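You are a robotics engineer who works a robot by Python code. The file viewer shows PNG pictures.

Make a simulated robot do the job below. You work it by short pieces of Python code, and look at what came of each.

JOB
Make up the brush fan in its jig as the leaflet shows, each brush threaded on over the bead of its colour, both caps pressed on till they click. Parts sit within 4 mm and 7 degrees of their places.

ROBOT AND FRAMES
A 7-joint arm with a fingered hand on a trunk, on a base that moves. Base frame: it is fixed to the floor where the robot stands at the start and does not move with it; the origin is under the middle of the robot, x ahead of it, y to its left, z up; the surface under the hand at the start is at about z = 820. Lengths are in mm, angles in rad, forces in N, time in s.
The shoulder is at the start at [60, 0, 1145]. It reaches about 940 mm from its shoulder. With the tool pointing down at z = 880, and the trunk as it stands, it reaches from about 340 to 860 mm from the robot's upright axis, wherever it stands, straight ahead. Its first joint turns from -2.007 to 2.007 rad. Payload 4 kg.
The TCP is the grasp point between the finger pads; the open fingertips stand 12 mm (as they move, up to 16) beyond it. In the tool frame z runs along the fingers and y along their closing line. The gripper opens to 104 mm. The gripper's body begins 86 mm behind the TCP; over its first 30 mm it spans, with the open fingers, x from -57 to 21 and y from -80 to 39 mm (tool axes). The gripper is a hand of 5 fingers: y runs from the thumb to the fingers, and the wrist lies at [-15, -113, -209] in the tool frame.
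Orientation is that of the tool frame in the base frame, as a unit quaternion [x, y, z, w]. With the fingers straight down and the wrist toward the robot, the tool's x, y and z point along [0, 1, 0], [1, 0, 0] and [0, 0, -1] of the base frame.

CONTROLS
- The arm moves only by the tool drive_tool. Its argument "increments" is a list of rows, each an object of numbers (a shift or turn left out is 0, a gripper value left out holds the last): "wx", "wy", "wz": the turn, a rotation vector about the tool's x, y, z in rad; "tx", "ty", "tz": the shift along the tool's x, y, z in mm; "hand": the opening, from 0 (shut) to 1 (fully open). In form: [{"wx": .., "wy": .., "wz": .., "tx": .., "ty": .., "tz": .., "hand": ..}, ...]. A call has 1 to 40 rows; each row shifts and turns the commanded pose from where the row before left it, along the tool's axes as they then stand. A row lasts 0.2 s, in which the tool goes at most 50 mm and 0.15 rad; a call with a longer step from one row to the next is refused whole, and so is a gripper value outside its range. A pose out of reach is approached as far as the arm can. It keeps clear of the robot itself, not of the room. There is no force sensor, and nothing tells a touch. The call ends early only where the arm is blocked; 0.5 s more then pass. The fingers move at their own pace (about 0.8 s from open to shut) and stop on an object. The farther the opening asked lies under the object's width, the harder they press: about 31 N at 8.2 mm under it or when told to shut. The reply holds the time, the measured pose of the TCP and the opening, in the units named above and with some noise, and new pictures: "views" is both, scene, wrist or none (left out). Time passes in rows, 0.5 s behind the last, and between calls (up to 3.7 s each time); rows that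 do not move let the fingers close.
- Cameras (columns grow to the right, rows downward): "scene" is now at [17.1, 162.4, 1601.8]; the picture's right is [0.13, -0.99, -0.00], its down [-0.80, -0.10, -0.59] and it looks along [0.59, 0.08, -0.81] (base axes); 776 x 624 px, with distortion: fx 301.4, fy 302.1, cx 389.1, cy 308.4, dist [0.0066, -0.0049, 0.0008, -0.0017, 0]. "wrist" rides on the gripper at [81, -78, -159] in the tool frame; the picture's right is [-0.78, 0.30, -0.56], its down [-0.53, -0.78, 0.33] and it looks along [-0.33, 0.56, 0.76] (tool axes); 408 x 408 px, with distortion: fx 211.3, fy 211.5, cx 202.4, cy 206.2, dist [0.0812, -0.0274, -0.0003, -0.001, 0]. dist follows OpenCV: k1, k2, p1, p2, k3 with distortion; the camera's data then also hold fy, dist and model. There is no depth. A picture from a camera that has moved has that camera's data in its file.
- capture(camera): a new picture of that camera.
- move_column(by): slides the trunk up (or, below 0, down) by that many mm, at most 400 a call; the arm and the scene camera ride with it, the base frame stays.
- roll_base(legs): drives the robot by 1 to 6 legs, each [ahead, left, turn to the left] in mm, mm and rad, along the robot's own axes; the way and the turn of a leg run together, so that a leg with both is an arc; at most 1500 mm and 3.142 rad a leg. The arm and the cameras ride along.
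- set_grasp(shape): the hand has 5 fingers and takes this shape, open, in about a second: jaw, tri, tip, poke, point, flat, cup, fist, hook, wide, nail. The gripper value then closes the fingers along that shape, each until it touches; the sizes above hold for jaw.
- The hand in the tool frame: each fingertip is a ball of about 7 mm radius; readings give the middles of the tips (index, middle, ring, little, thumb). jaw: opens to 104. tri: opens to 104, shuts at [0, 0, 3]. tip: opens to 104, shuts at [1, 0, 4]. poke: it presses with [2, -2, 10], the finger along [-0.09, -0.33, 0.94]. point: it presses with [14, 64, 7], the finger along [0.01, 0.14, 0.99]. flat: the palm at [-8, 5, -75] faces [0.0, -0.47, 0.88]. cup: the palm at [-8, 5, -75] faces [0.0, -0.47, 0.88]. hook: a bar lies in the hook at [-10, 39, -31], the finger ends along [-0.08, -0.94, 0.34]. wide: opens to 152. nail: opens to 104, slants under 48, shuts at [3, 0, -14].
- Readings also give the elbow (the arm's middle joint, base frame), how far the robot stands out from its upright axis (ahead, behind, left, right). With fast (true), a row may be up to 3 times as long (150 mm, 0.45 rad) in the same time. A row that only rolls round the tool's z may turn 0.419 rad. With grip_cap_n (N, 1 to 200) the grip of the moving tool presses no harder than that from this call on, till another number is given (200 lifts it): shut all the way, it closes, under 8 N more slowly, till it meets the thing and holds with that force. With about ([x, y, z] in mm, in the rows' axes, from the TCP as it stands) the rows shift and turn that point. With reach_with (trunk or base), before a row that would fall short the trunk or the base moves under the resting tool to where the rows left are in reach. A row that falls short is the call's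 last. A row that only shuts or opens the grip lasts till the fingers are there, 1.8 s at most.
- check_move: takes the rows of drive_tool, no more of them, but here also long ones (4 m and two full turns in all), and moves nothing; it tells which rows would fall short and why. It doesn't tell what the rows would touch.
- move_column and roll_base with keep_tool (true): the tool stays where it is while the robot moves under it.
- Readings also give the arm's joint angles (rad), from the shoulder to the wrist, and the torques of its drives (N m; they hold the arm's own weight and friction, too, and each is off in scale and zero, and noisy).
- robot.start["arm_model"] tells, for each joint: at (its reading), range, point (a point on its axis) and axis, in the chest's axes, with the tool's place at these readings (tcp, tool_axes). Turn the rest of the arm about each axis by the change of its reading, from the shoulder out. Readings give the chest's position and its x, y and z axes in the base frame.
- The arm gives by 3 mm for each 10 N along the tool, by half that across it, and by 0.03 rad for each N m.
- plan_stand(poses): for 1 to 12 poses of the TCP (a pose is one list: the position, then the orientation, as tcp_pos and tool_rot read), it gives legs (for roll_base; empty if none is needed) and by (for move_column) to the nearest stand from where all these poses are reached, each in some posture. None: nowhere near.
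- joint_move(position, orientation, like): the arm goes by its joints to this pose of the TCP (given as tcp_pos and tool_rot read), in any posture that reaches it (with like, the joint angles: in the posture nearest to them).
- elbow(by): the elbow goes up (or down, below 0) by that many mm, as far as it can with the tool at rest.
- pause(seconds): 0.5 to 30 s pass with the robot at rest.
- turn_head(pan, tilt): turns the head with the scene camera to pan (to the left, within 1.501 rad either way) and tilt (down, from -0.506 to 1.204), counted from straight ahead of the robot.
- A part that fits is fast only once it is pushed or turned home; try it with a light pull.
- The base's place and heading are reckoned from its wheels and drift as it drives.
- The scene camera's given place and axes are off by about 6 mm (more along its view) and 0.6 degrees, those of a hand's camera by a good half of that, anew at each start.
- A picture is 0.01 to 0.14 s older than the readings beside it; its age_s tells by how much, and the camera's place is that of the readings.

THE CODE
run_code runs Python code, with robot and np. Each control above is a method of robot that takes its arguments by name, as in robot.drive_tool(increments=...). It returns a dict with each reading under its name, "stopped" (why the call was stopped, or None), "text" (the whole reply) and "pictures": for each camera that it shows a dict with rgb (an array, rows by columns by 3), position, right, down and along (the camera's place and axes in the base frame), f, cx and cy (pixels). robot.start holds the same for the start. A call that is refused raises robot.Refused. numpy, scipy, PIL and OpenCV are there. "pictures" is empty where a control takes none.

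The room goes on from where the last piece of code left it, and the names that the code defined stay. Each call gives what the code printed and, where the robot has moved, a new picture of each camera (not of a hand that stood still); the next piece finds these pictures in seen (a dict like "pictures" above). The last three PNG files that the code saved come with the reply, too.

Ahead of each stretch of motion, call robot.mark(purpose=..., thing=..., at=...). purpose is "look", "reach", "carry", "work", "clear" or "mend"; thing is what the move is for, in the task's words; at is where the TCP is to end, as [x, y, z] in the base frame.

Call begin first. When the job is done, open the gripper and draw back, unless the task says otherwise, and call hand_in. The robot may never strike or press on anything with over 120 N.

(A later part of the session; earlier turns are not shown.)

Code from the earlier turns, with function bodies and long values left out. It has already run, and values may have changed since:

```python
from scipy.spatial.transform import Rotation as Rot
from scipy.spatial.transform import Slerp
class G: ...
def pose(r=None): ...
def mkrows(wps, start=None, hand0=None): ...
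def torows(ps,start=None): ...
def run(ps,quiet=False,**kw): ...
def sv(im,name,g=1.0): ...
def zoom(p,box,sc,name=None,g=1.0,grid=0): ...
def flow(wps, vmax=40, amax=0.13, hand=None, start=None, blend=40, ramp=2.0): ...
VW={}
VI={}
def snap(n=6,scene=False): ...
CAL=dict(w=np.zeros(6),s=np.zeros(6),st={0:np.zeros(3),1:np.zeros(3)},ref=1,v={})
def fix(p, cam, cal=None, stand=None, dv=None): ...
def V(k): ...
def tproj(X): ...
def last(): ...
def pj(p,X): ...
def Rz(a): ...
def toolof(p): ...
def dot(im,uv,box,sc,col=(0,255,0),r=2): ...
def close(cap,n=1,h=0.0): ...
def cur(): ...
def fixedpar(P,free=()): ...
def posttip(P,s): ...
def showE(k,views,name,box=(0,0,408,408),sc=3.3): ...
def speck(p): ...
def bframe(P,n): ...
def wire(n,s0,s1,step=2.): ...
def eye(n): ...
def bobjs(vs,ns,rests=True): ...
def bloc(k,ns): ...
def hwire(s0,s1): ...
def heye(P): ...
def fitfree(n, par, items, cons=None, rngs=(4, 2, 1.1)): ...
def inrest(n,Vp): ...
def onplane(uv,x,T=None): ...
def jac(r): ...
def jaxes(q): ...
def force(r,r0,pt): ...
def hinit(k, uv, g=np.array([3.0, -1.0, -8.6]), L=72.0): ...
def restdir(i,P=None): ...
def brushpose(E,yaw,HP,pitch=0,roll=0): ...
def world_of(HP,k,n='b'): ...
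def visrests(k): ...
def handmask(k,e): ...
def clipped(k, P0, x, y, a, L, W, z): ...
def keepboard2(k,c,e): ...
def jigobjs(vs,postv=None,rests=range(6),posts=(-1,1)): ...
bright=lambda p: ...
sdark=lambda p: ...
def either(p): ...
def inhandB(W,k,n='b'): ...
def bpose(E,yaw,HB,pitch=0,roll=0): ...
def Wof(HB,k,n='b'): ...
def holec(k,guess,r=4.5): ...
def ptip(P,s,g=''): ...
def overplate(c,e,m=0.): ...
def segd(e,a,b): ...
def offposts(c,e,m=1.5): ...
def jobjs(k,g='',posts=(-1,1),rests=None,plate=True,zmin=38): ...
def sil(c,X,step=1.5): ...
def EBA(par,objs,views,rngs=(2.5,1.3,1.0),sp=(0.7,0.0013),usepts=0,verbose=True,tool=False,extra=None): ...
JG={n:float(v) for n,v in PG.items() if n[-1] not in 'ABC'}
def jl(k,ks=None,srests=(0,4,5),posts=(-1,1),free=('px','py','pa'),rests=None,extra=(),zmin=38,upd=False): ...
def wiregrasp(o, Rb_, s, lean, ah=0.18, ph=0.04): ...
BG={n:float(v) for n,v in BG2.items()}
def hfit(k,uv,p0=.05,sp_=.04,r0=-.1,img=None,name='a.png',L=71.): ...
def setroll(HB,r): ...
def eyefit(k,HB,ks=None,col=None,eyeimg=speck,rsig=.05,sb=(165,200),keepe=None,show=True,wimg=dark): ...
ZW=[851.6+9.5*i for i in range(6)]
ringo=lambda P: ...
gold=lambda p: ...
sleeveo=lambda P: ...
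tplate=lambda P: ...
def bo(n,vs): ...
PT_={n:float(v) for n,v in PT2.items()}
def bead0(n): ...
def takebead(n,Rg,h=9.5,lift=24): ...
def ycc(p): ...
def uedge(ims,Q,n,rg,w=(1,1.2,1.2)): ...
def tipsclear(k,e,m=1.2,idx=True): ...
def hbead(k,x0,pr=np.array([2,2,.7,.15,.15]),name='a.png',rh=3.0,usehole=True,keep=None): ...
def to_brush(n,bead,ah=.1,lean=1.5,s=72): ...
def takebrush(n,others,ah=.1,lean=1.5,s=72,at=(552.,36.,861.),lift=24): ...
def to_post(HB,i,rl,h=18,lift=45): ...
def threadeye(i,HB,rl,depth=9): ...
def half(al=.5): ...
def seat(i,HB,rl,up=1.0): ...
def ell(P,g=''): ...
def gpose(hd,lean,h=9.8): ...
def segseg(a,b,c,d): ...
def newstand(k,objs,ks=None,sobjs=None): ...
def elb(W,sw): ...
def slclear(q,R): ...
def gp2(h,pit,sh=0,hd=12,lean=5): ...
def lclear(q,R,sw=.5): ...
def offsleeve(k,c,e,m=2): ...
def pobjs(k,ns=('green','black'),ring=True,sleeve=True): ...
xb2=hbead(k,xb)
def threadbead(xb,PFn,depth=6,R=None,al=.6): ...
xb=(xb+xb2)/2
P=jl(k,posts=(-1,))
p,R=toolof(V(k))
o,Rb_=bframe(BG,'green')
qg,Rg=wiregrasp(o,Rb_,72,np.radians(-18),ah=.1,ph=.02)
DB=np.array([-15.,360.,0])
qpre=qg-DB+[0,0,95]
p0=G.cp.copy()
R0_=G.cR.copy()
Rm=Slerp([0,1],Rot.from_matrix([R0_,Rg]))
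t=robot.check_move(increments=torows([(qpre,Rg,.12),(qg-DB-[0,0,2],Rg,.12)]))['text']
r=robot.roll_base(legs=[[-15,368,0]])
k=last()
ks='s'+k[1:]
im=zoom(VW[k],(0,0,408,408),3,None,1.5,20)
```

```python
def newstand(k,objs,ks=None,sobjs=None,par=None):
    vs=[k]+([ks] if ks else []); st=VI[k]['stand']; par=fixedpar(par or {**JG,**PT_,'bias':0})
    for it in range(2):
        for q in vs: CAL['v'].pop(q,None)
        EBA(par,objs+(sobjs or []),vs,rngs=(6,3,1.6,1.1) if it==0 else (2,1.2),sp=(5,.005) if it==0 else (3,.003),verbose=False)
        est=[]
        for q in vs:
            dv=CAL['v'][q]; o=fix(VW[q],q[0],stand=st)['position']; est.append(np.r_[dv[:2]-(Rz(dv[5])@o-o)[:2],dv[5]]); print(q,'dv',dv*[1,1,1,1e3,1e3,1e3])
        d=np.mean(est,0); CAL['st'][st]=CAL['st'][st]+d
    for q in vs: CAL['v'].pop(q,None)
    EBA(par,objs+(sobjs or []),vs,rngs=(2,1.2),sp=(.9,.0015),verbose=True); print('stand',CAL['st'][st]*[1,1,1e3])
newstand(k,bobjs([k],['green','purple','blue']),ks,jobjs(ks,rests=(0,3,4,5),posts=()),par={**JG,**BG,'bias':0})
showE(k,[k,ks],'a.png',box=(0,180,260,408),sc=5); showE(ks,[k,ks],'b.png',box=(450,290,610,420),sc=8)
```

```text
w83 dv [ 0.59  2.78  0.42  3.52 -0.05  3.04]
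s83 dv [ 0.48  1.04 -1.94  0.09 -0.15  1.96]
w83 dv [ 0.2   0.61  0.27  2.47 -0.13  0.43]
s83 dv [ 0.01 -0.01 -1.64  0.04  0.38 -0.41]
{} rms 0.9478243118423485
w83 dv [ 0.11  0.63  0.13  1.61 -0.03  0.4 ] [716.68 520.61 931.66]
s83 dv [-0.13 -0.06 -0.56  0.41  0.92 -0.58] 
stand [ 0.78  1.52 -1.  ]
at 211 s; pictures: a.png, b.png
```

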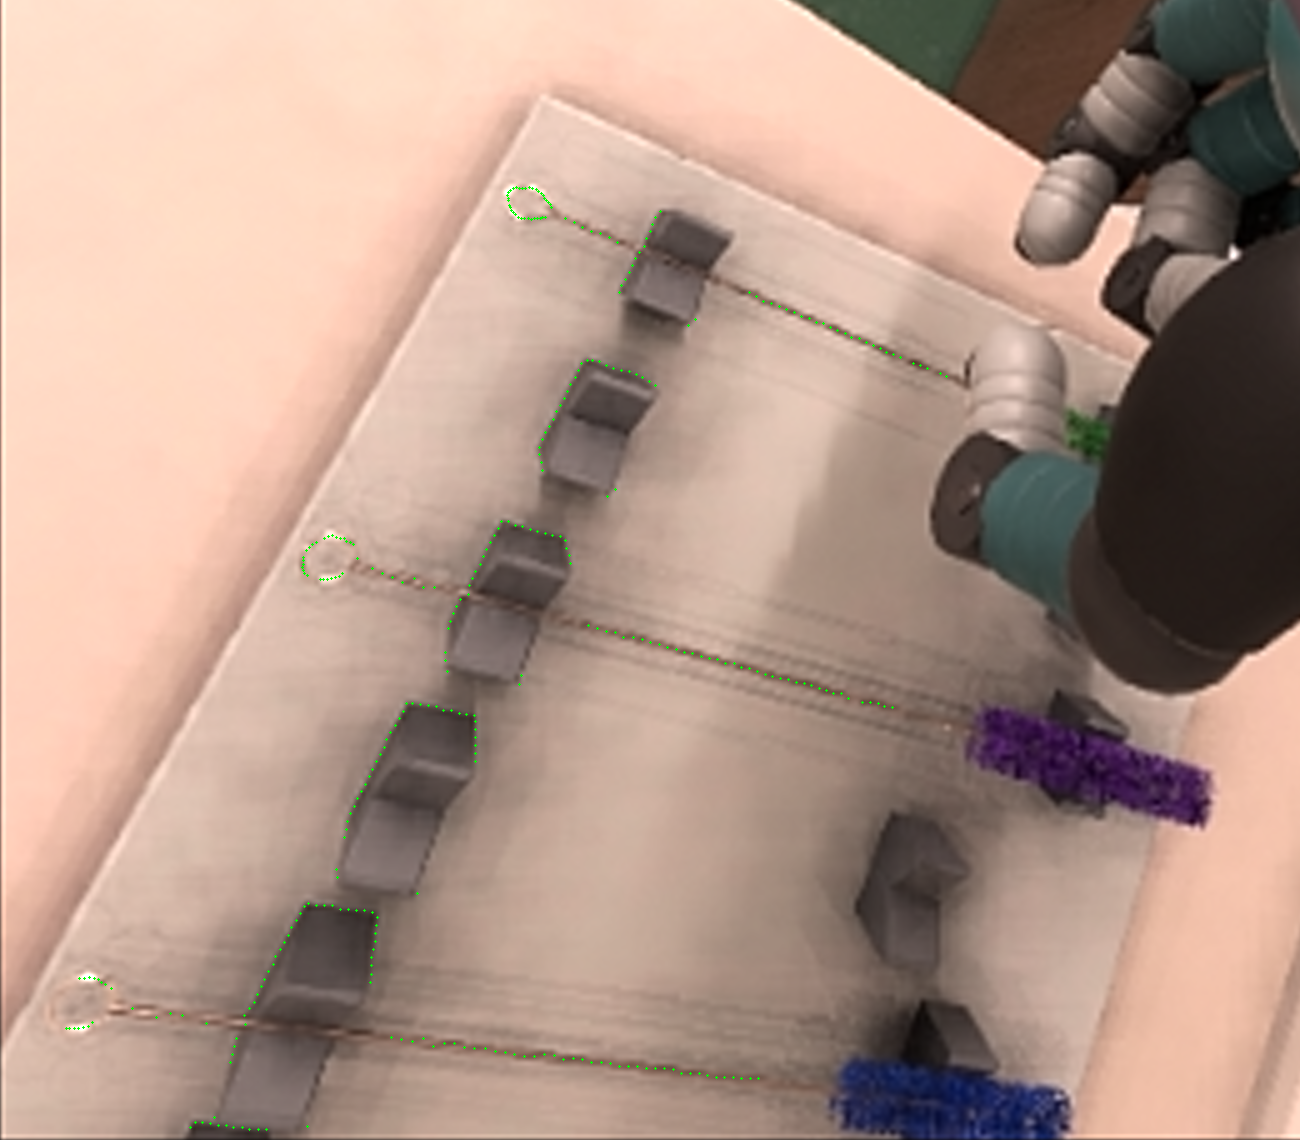

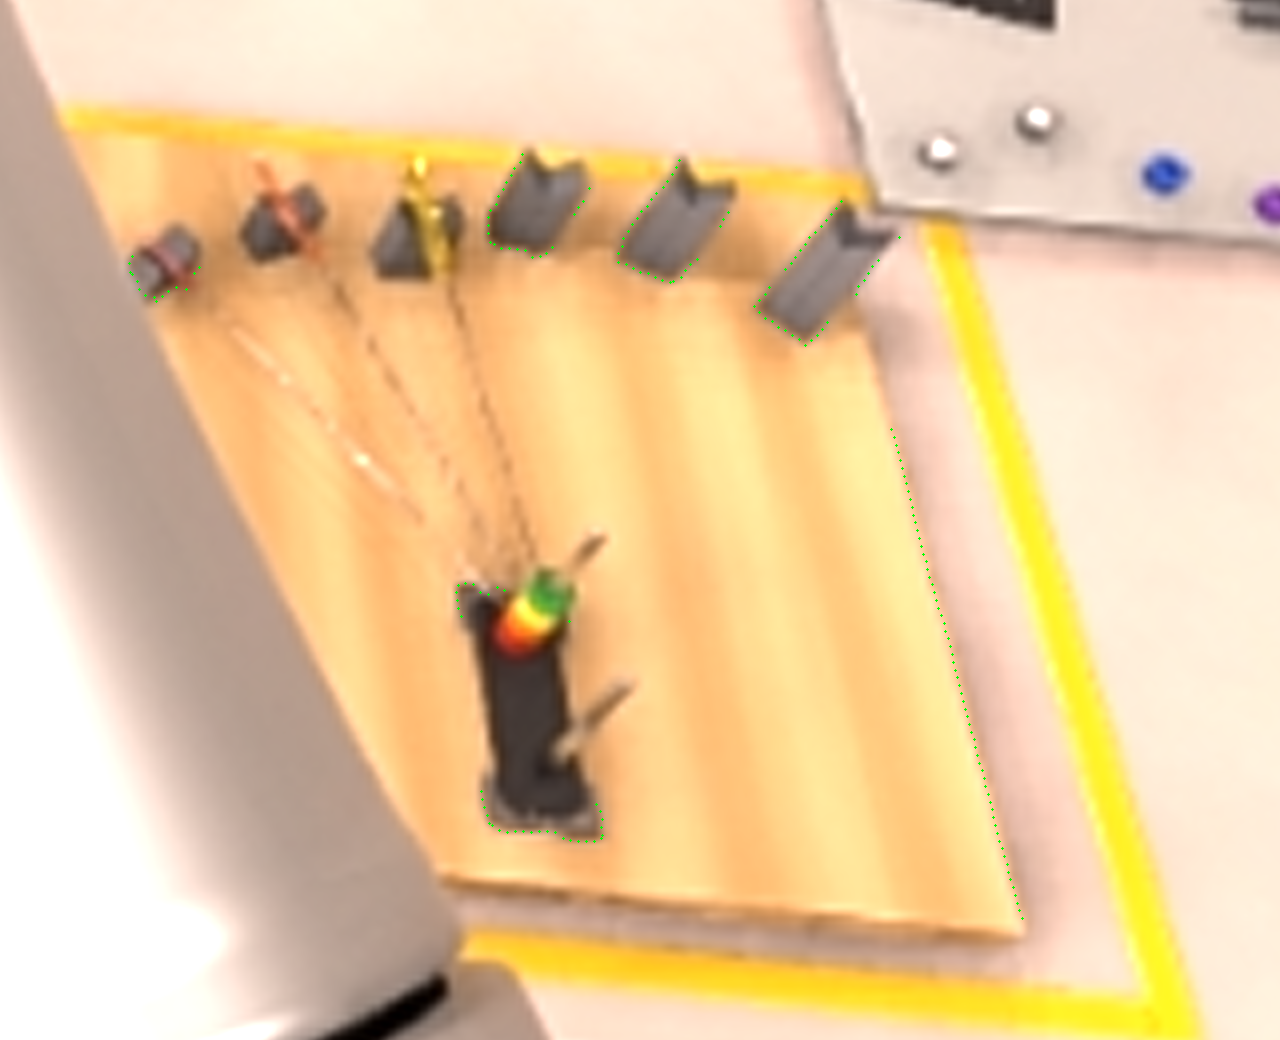

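```python
cur(); o,Rb_=bframe(BG,'green'); qg,Rg=wiregrasp(o,Rb_,78,np.radians(-18),ah=.1,ph=.02)
run(flow([(qg-Rg[:,2]*45,Rg,.12),(qg-Rg[:,2]*14,Rg,.12)],vmax=18,blend=12,ramp=2.5))
snap(n=8,scene=True); k=last(); bloc(k,['green','purple','blue']); p,R=toolof(V(k)); print(p-G.cp,'wire in tool',R.T@(o+Rb_[:,0]*78-p))
showE(k,[k],'a.png',box=(20,170,260,408),sc=5)
c=pj(V(k),o)[0]; box=(int(c[0])-16,int(c[1])-16,int(c[0])+16,int(c[1])+16); a=zoom(VW[k],box,22,None,1.2,10); b=a.copy(); dot(b,pj(V(k),eye('green')(BG)),box,22); sv(np.hstack([a,b]),'b.png')
```

```text
t 213.6 stop None tcp [721.7, 511.5, 848.7] gap 12.7 q [-0.49, 1.396, -0.113, 0.529, 0.452, 1.089, -1.285] tq [0.3, -37.98, 0.35, -6.08, 0.47, -0.22, -0.05]
   meas-cmd [-0.92 -1.3  -1.15] rot [-3.26  0.16  1.64] mrad; chest [72.5, 165.9, 1144.7]
view w84
[ 0.13  0.01 -1.49] wire in tool [ 2.6  -1.47  2.9 ]
at 214 s; pictures: scene, wrist, a.png, b.png
```

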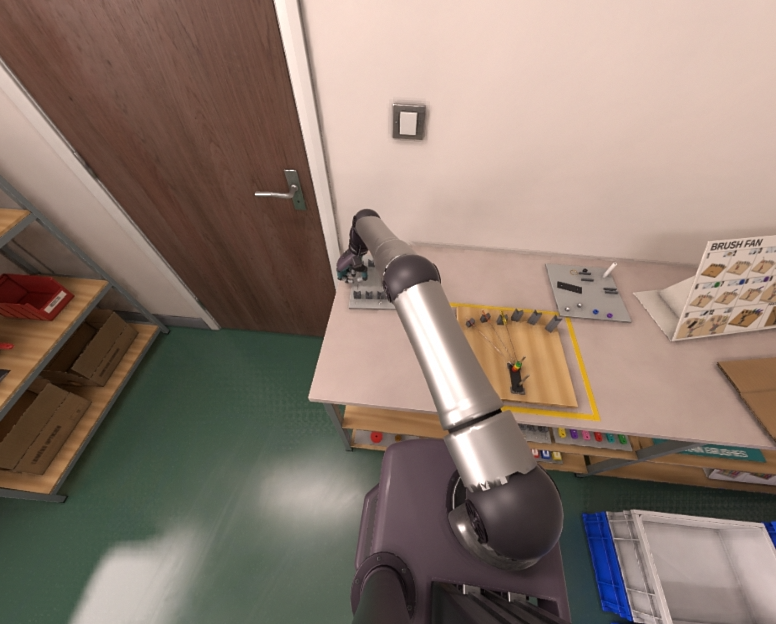

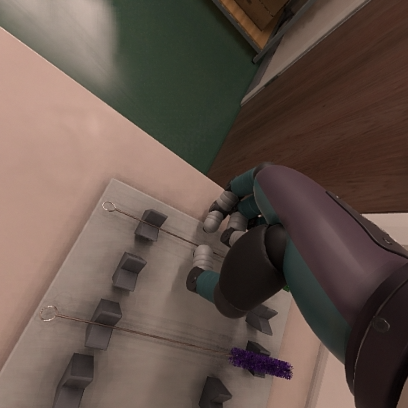

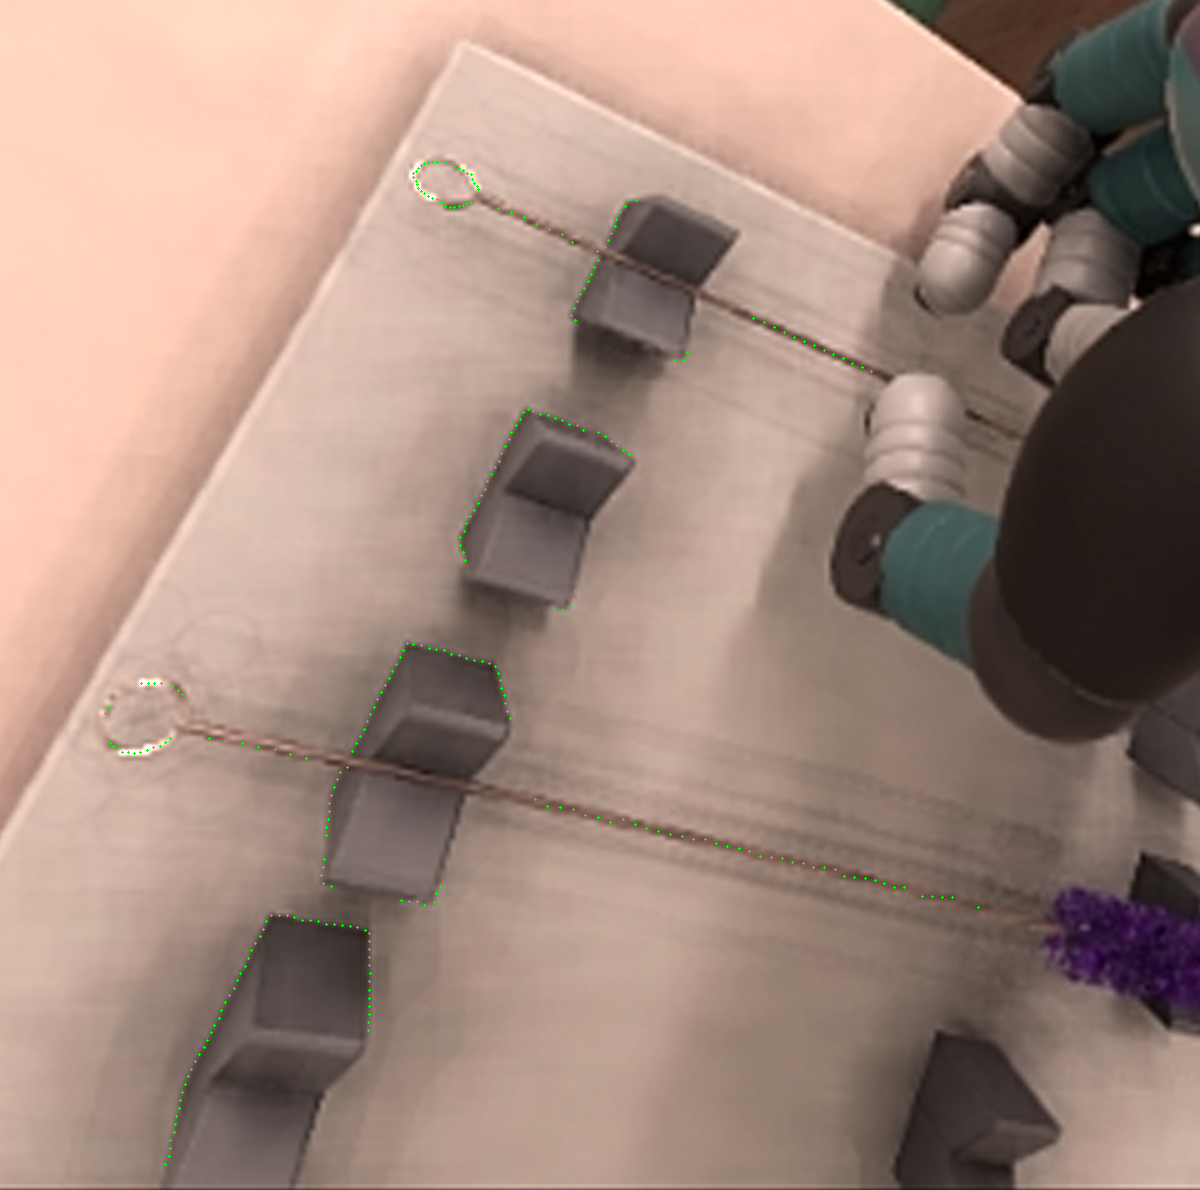

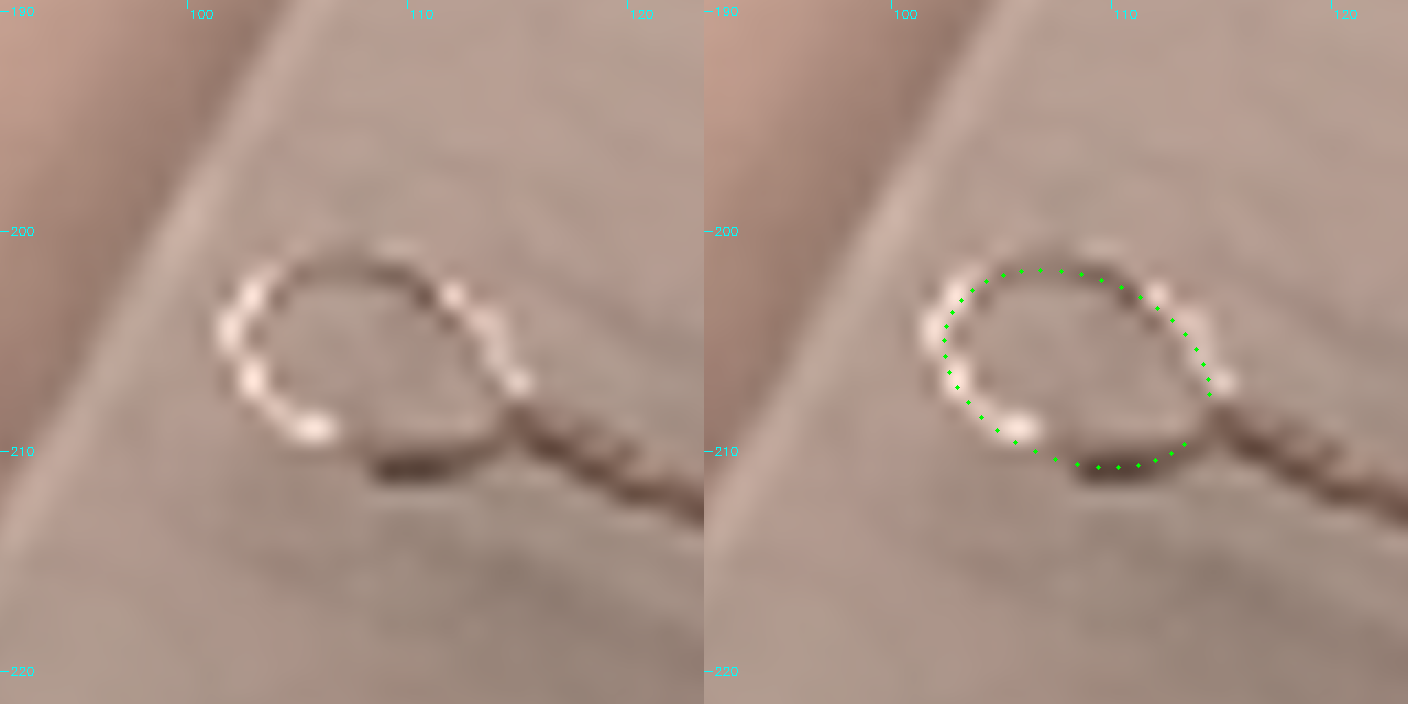

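```python
def takebrush(n,others,ah=.1,lean=1.5,s=72,at=(552.,36.,861.),lift=24,al=.5):
    half(al); r0=G.last; o,Rb_=bframe(BG,n); qg,Rg=wiregrasp(o,Rb_,s,np.radians(lean),ah=ah,ph=.02)
    run(flow([(qg,Rg,.12)],vmax=6,ramp=1.5)); print(force(G.last,r0,(3,0,-6)))
    snap(n=3); k=last(); bloc(k,others+[n]); p,R=toolof(V(k)); wi=R.T@(o+Rb_[:,0]*s-p); print('wire in tool',wi)
    if abs(wi[2]+9.7)<1.6 and abs(wi[1]+1)<2.5:
        close(6); snap(n=3)
        robot.mark(purpose='carry',thing=n+' brush',at=list(at))
        run(flow([(G.cp+[0,0,lift],None)],vmax=7,ramp=1.5)); print(G.last['fingertips'][::4])
        snap(n=6,scene=True); bloc(last(),others)
    box=(70,160,250,280); sv(np.vstack([zoom(VW['w%d'%(G.nv-i)],box,6.5,None,1.5,10) for i in (2,1)]),'b.png')
takebrush('green',['purple','blue'],ah=.1,lean=-18,s=78,at=(560.,16.,871.))
```

```text
t 214.7 stop None tcp [721.8, 507.0, 837.2] gap 12.7 q [-0.485, 1.408, -0.108, 0.538, 0.452, 1.07, -1.299] tq [0.42, -36.84, 0.12, -6.39, 0.36, -0.04, 0.06]
   meas-cmd [-1.06 -1.47  0.66] rot [-3.26  0.16  1.64] mrad; chest [72.5, 165.9, 1144.7]
(array([0.57, 0.61, 0.18]), 5.7321900680279185)
view w85
wire in tool [ 2.01 -1.08 -9.02]
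t 216.9 stop None tcp [721.6, 506.8, 837.4] gap 0.0 q [-0.483, 1.407, -0.108, 0.543, 0.454, 1.068, -1.3] tq [1.11, -35.49, -0.24, -5.07, 0.03, 0.0, -0.08]
   meas-cmd [-1.26 -1.67  0.86] rot [-3.26  0.16  1.64] mrad; chest [72.4, 166.0, 1144.8]
[[3.7, 3.4, -14.2], [-8.2, -3.1, -54.2], [-24.4, -6.5, -62.2], [-37.8, -7.3, -68.2], [2.2, -8.8, -16.3]]
view w86
t 218.4 stop None tcp [722.3, 505.9, 860.8] gap 0.0 q [-0.483, 1.36, -0.106, 0.567, 0.447, 1.089, -1.295] tq [-0.08, -37.79, -0.03, -6.29, 0.38, -0.04, 0.09]
   meas-cmd [-0.56 -2.57  0.26] rot [-3.26  0.16  1.64] mrad; chest [72.5, 165.8, 1144.7]
[[3.7, 3.4, -14.2], [3.2, -7.5, -15.9]]
view w87
at 218 s; pictures: scene, wrist, b.png
```

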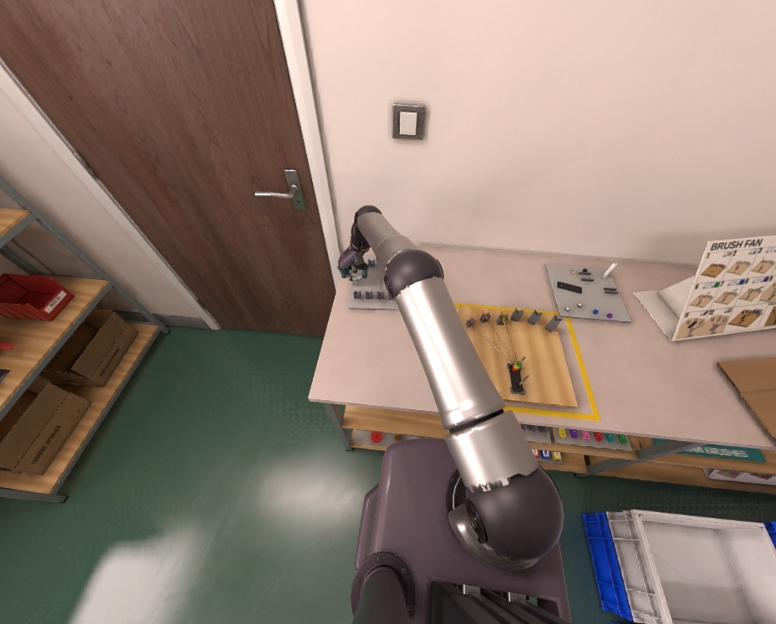

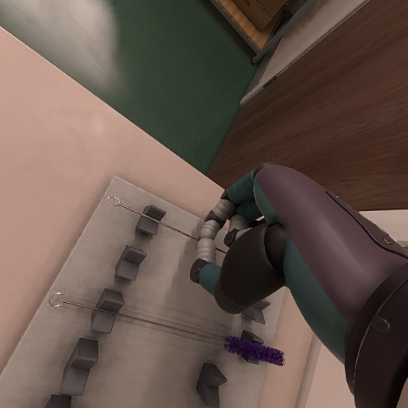

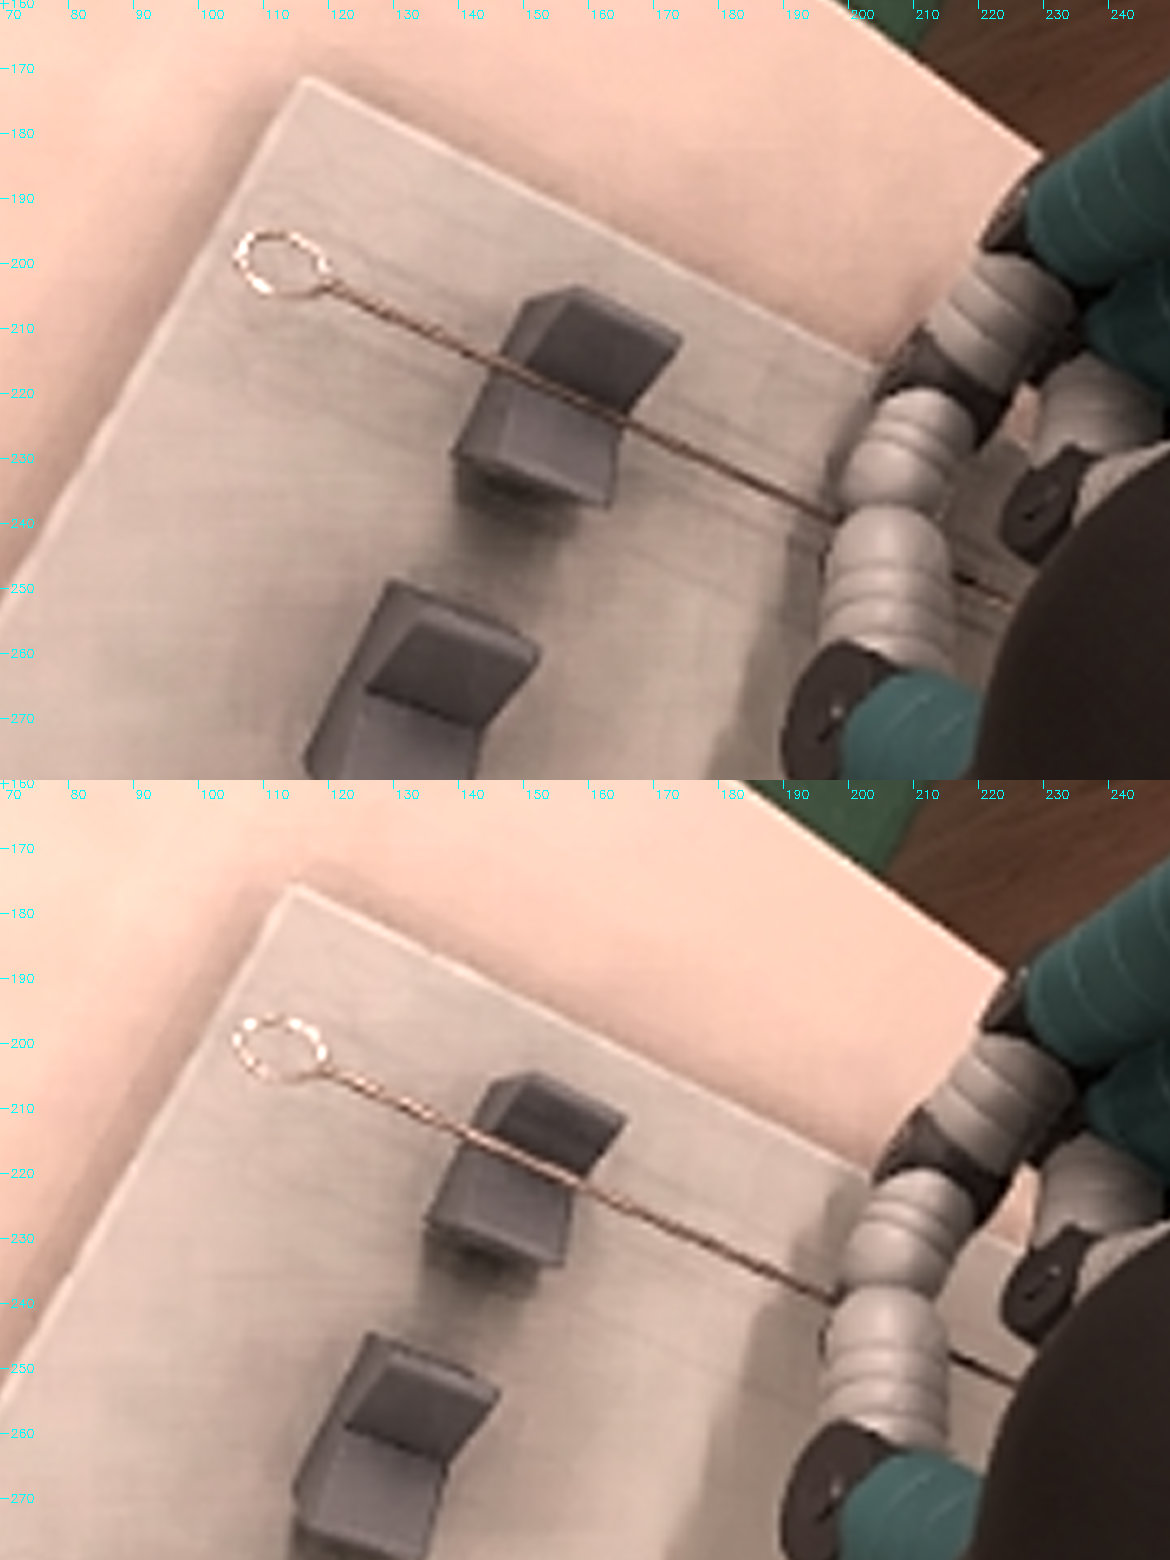

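```python
k=last(); HB=hfit(k,(112.3,200.7),p0=.03,sp_=.025,r0=-.35,img=speck,L=77.); print(HB, Wof(HB,k))
PFn=posttip(JG,1); q,Rq=bpose(PFn+[0,0,20],restdir(3,PFn),HB,roll=-.05); print(q,Rq,q+Rq@[-15,-113,-209])
for h in (20,ZW[3]-PFn[2]):
    q,Rq=bpose(PFn+[0,0,h],restdir(3,PFn),HB,roll=-.05); print('thumbIP',q+Rq@[2,-40,-29],'cam',q+Rq@[81,-78,-159],'little',q+Rq@[-38,-7,-68])
```

```text
{'Re': 4.23, 'y': -1.873, 'z': -9.811, 's': 80.193, 'a': 0.095, 'p': 0.036, 'r': -0.374} eye [79.78 -9.44 -6.89] sd {'y': 0.18, 'z': 0.329, 's': 0.083, 'a': 0.007, 'p': 0.016, 'r': 0.032}
eye to grip 76.89381994165116
(array([79.78, -9.44, -6.89]), array([[-0.99,  0.07,  0.07],
       [ 0.09,  0.93,  0.36],
       [-0.04,  0.36, -0.93]])) {'bx': np.float64(642.7536605085229), 'by': np.float64(500.3244761868192), 'bz': np.float64(869.0393723737739), 'ba': np.float64(0.10886244326498018), 'bp': np.float64(0.020443516768351655), 'br': np.float64(-0.6902366781000098), 'Re': 4.25}
[560.69  20.2  928.96] [[-0.98  0.2  -0.  ]
 [ 0.19  0.93  0.32]
 [ 0.06  0.31 -0.95]] [ 552.95 -154.41 1090.6 ]
thumbIP [550.76 -25.83 944.03] cam [ 465.84  -87.78 1060.38] little [596.56 -15.23 988.75]
thumbIP [550.76 -25.83 886.46] cam [ 465.84  -87.78 1002.81] little [596.56 -15.23 931.18]
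at 218 s; pictures: a.png
```

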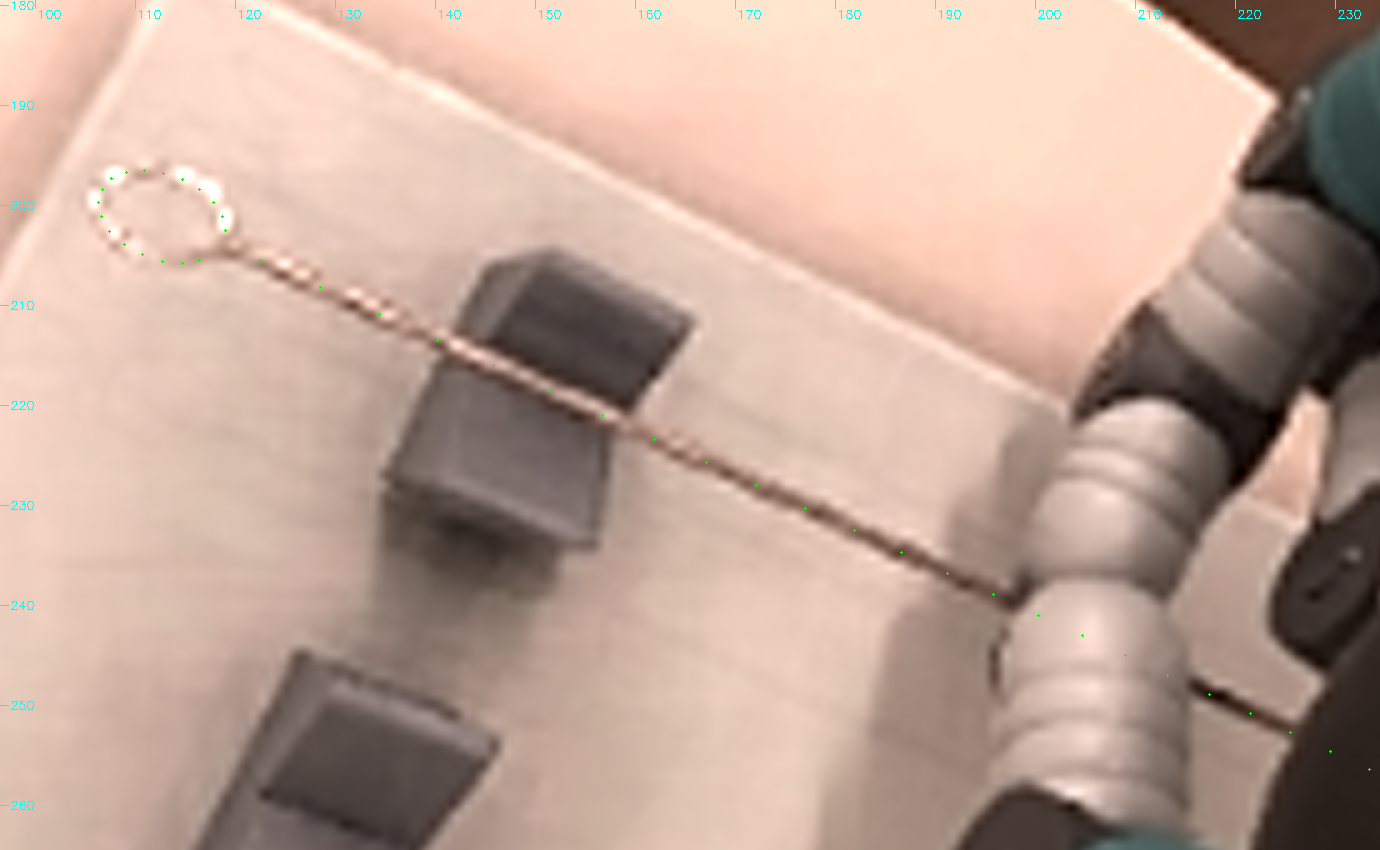

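```python
rl=-.05; i=3
k=to_post(HB,i,rl,h=20); ks='s'+k[1:]
c=tproj(HB[0])[0]; VI[k]['mask']=[(c,c,9),(c,(200,241),3)]
P=jl(k,ks,srests=(0,5),zmin=30)
showE(k,[k,ks],'b.png')
W2,HB2=eyefit(k,HB,ks,'green')
```

```text
[560.69  20.2  928.96] [[-0.98  0.2  -0.  ]
 [ 0.19  0.93  0.32]
 [ 0.06  0.31 -0.95]]
t 223.7 stop None tcp [563.9, 18.1, 927.0] gap 0.0 q [0.667, 0.974, 0.021, 1.401, 0.796, 1.435, -2.396] tq [-0.45, -28.43, 1.02, -4.16, 0.73, 0.86, 0.07]
   meas-cmd [ 3.21 -2.1  -1.96] rot [1.78 1.75 6.25] mrad; chest [72.5, 162.0, 1145.3]
view w88
[[5.5, 3.0, -14.1], [3.0, -7.1, -16.0]]
tcp [562.93  17.77 927.39] -cmd [ 2.24 -2.44 -1.57] dv [-1.08 -1.46  0.01 -0.15  0.76  0.76] {'px': np.float64(-0.593), 'py': np.float64(0.091), 'pa': np.float64(0.001)} rms 0.62 far post [480.04  24.43 917.67]
{'bx': np.float64(482.33), 'by': np.float64(15.521), 'bz': np.float64(942.87), 'ba': np.float64(-0.036), 'bp': np.float64(-0.086), 'br': np.float64(-0.098)} [0.12 0.18 0.22 0.   0.   0.04]
eye in tool [ 79.71 -12.85 -14.88]
at 224 s; pictures: scene, wrist, b.png, a.png
```

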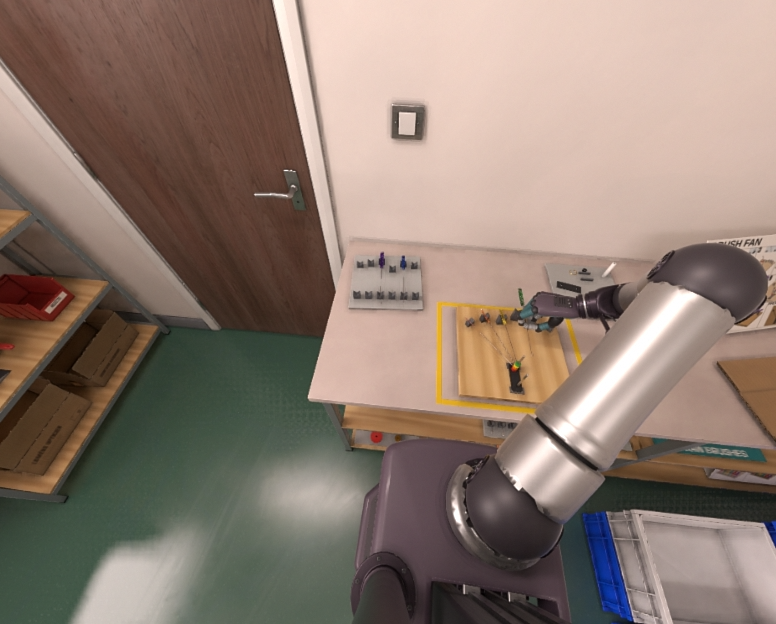

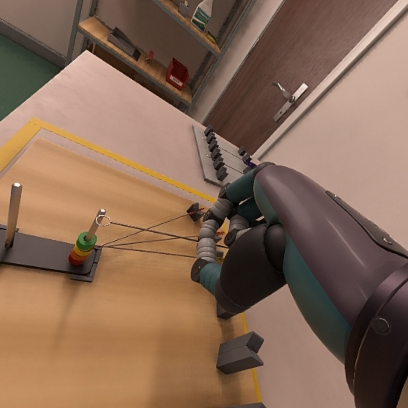

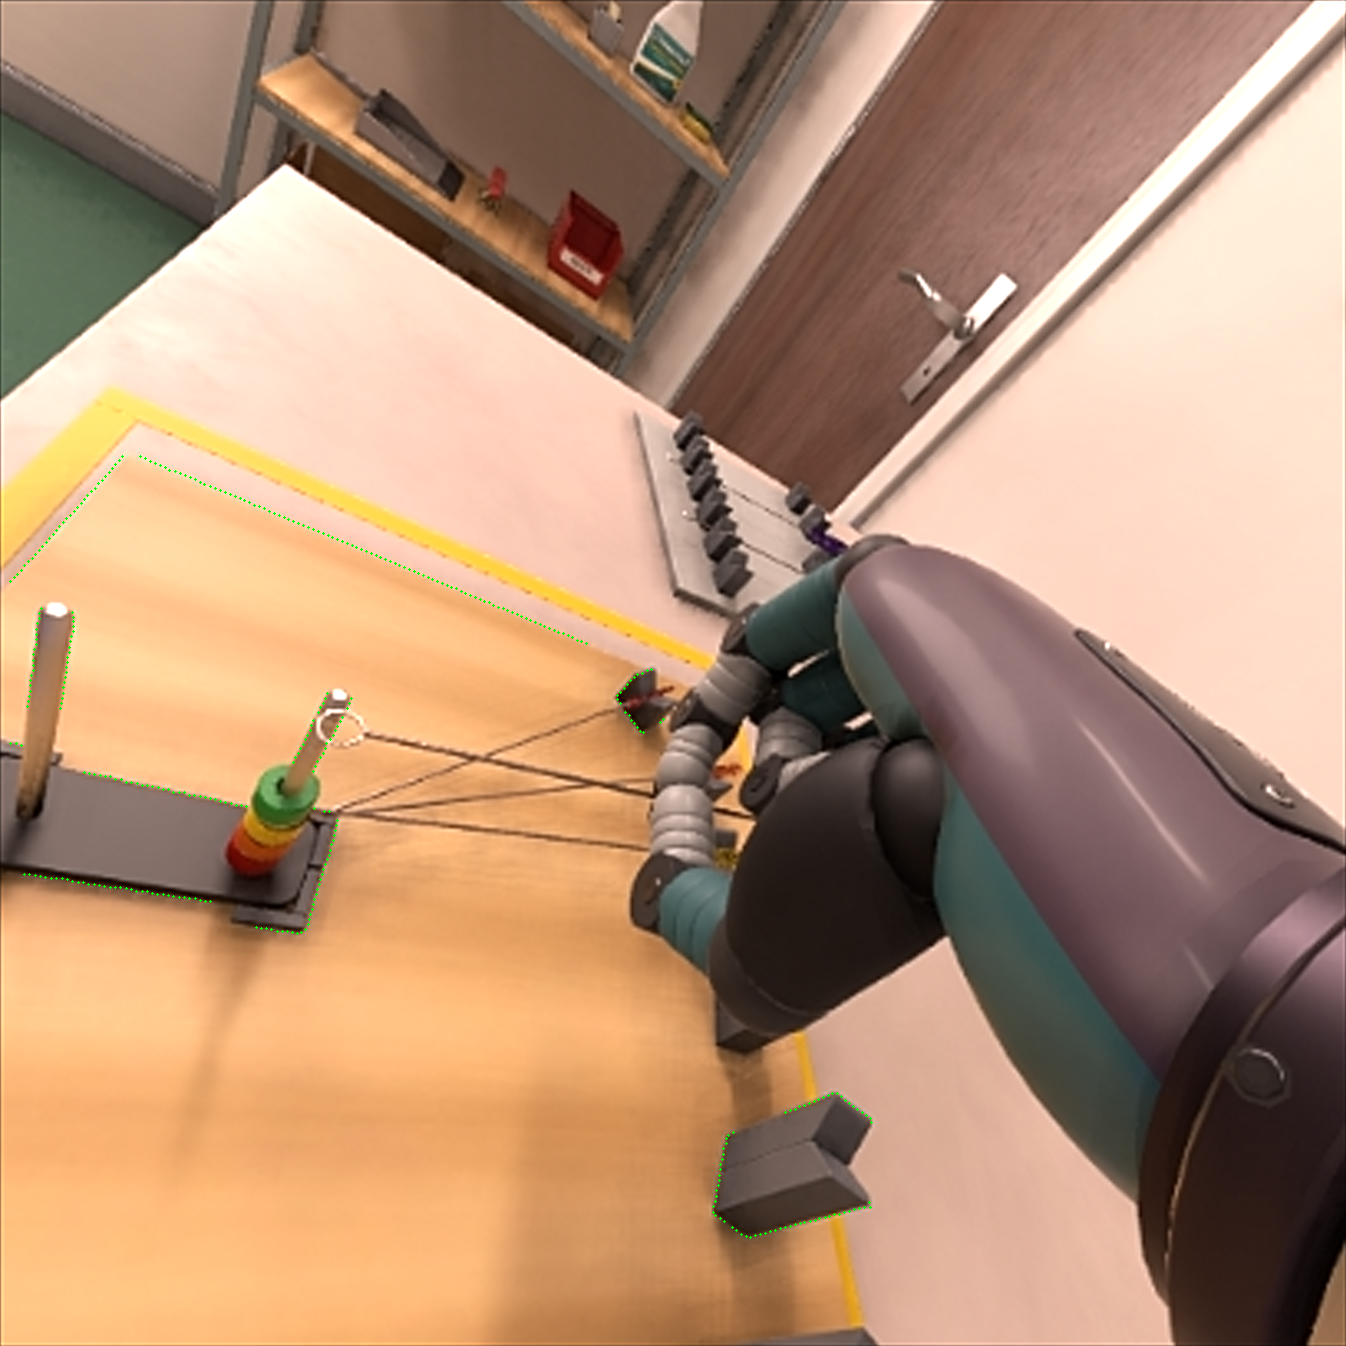

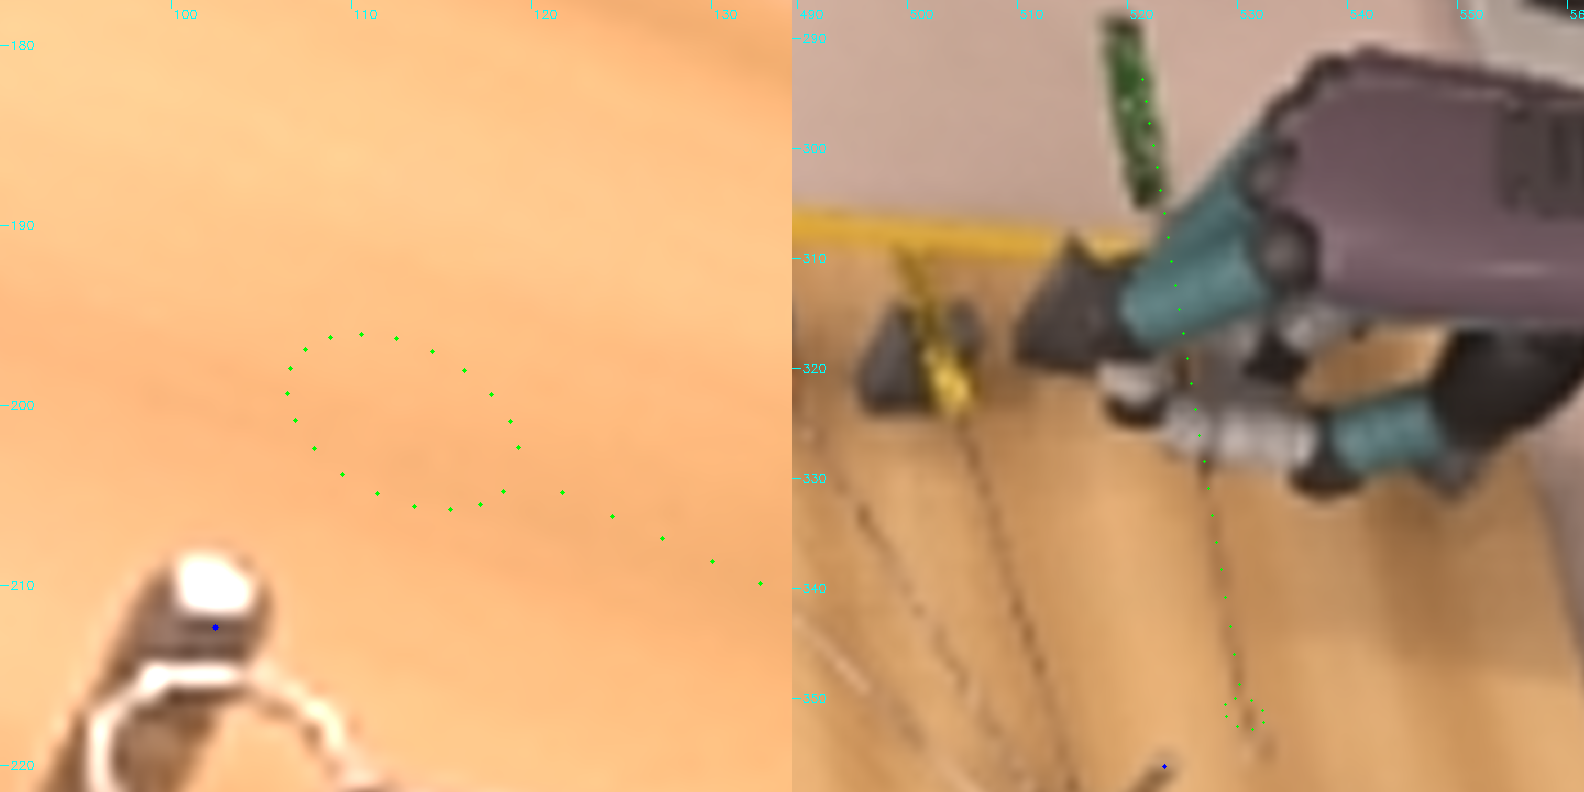

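```python
snap(n=8,scene=True); k=last(); ks='s'+k[1:]
HB=hfit(k,(103,220.5),p0=.03,sp_=.04,r0=-.35,img=speck,L=77.,name='b.png')
c=tproj(HB[0])[0]; VI[k]['mask']=[(c,c,8),(c,(200,241),3)]
P=jl(k,ks,srests=(0,5),zmin=30)
W2,HB2=eyefit(k,HB,ks,'green',rsig=.15)
box=(85,200,125,240); sv(np.hstack([zoom(VW[q],box,18,None,1.3,10) for q in ('w88',k)]),'c.png')
```

```text
view w89
{'Re': 4.23, 'y': -1.223, 'z': -9.732, 's': 81.512, 'a': 0.286, 'p': 0.058, 'r': -0.337} eye [ 78.06 -24.21  -5.03] sd {'y': 0.156, 'z': 0.335, 's': 0.108, 'a': 0.008, 'p': 0.025, 'r': 0.046}
eye to grip 78.13092403891247
tcp [562.9   17.76 927.39] -cmd [ 2.21 -2.44 -1.57] dv [-1.12 -1.47 -0.   -0.12  0.63  0.7 ] {'px': np.float64(-0.608), 'py': np.float64(0.089), 'pa': np.float64(0.001)} rms 0.63 far post [480.02  24.43 917.67]
{'bx': np.float64(481.691), 'by': np.float64(8.19), 'bz': np.float64(929.451), 'ba': np.float64(0.074), 'bp': np.float64(0.071), 'br': np.float64(-0.004)} [0.1  0.19 0.26 0.   0.   0.05]
eye in tool [ 78.06 -24.01  -4.55]
at 224 s; pictures: b.png, a.png, c.png
```

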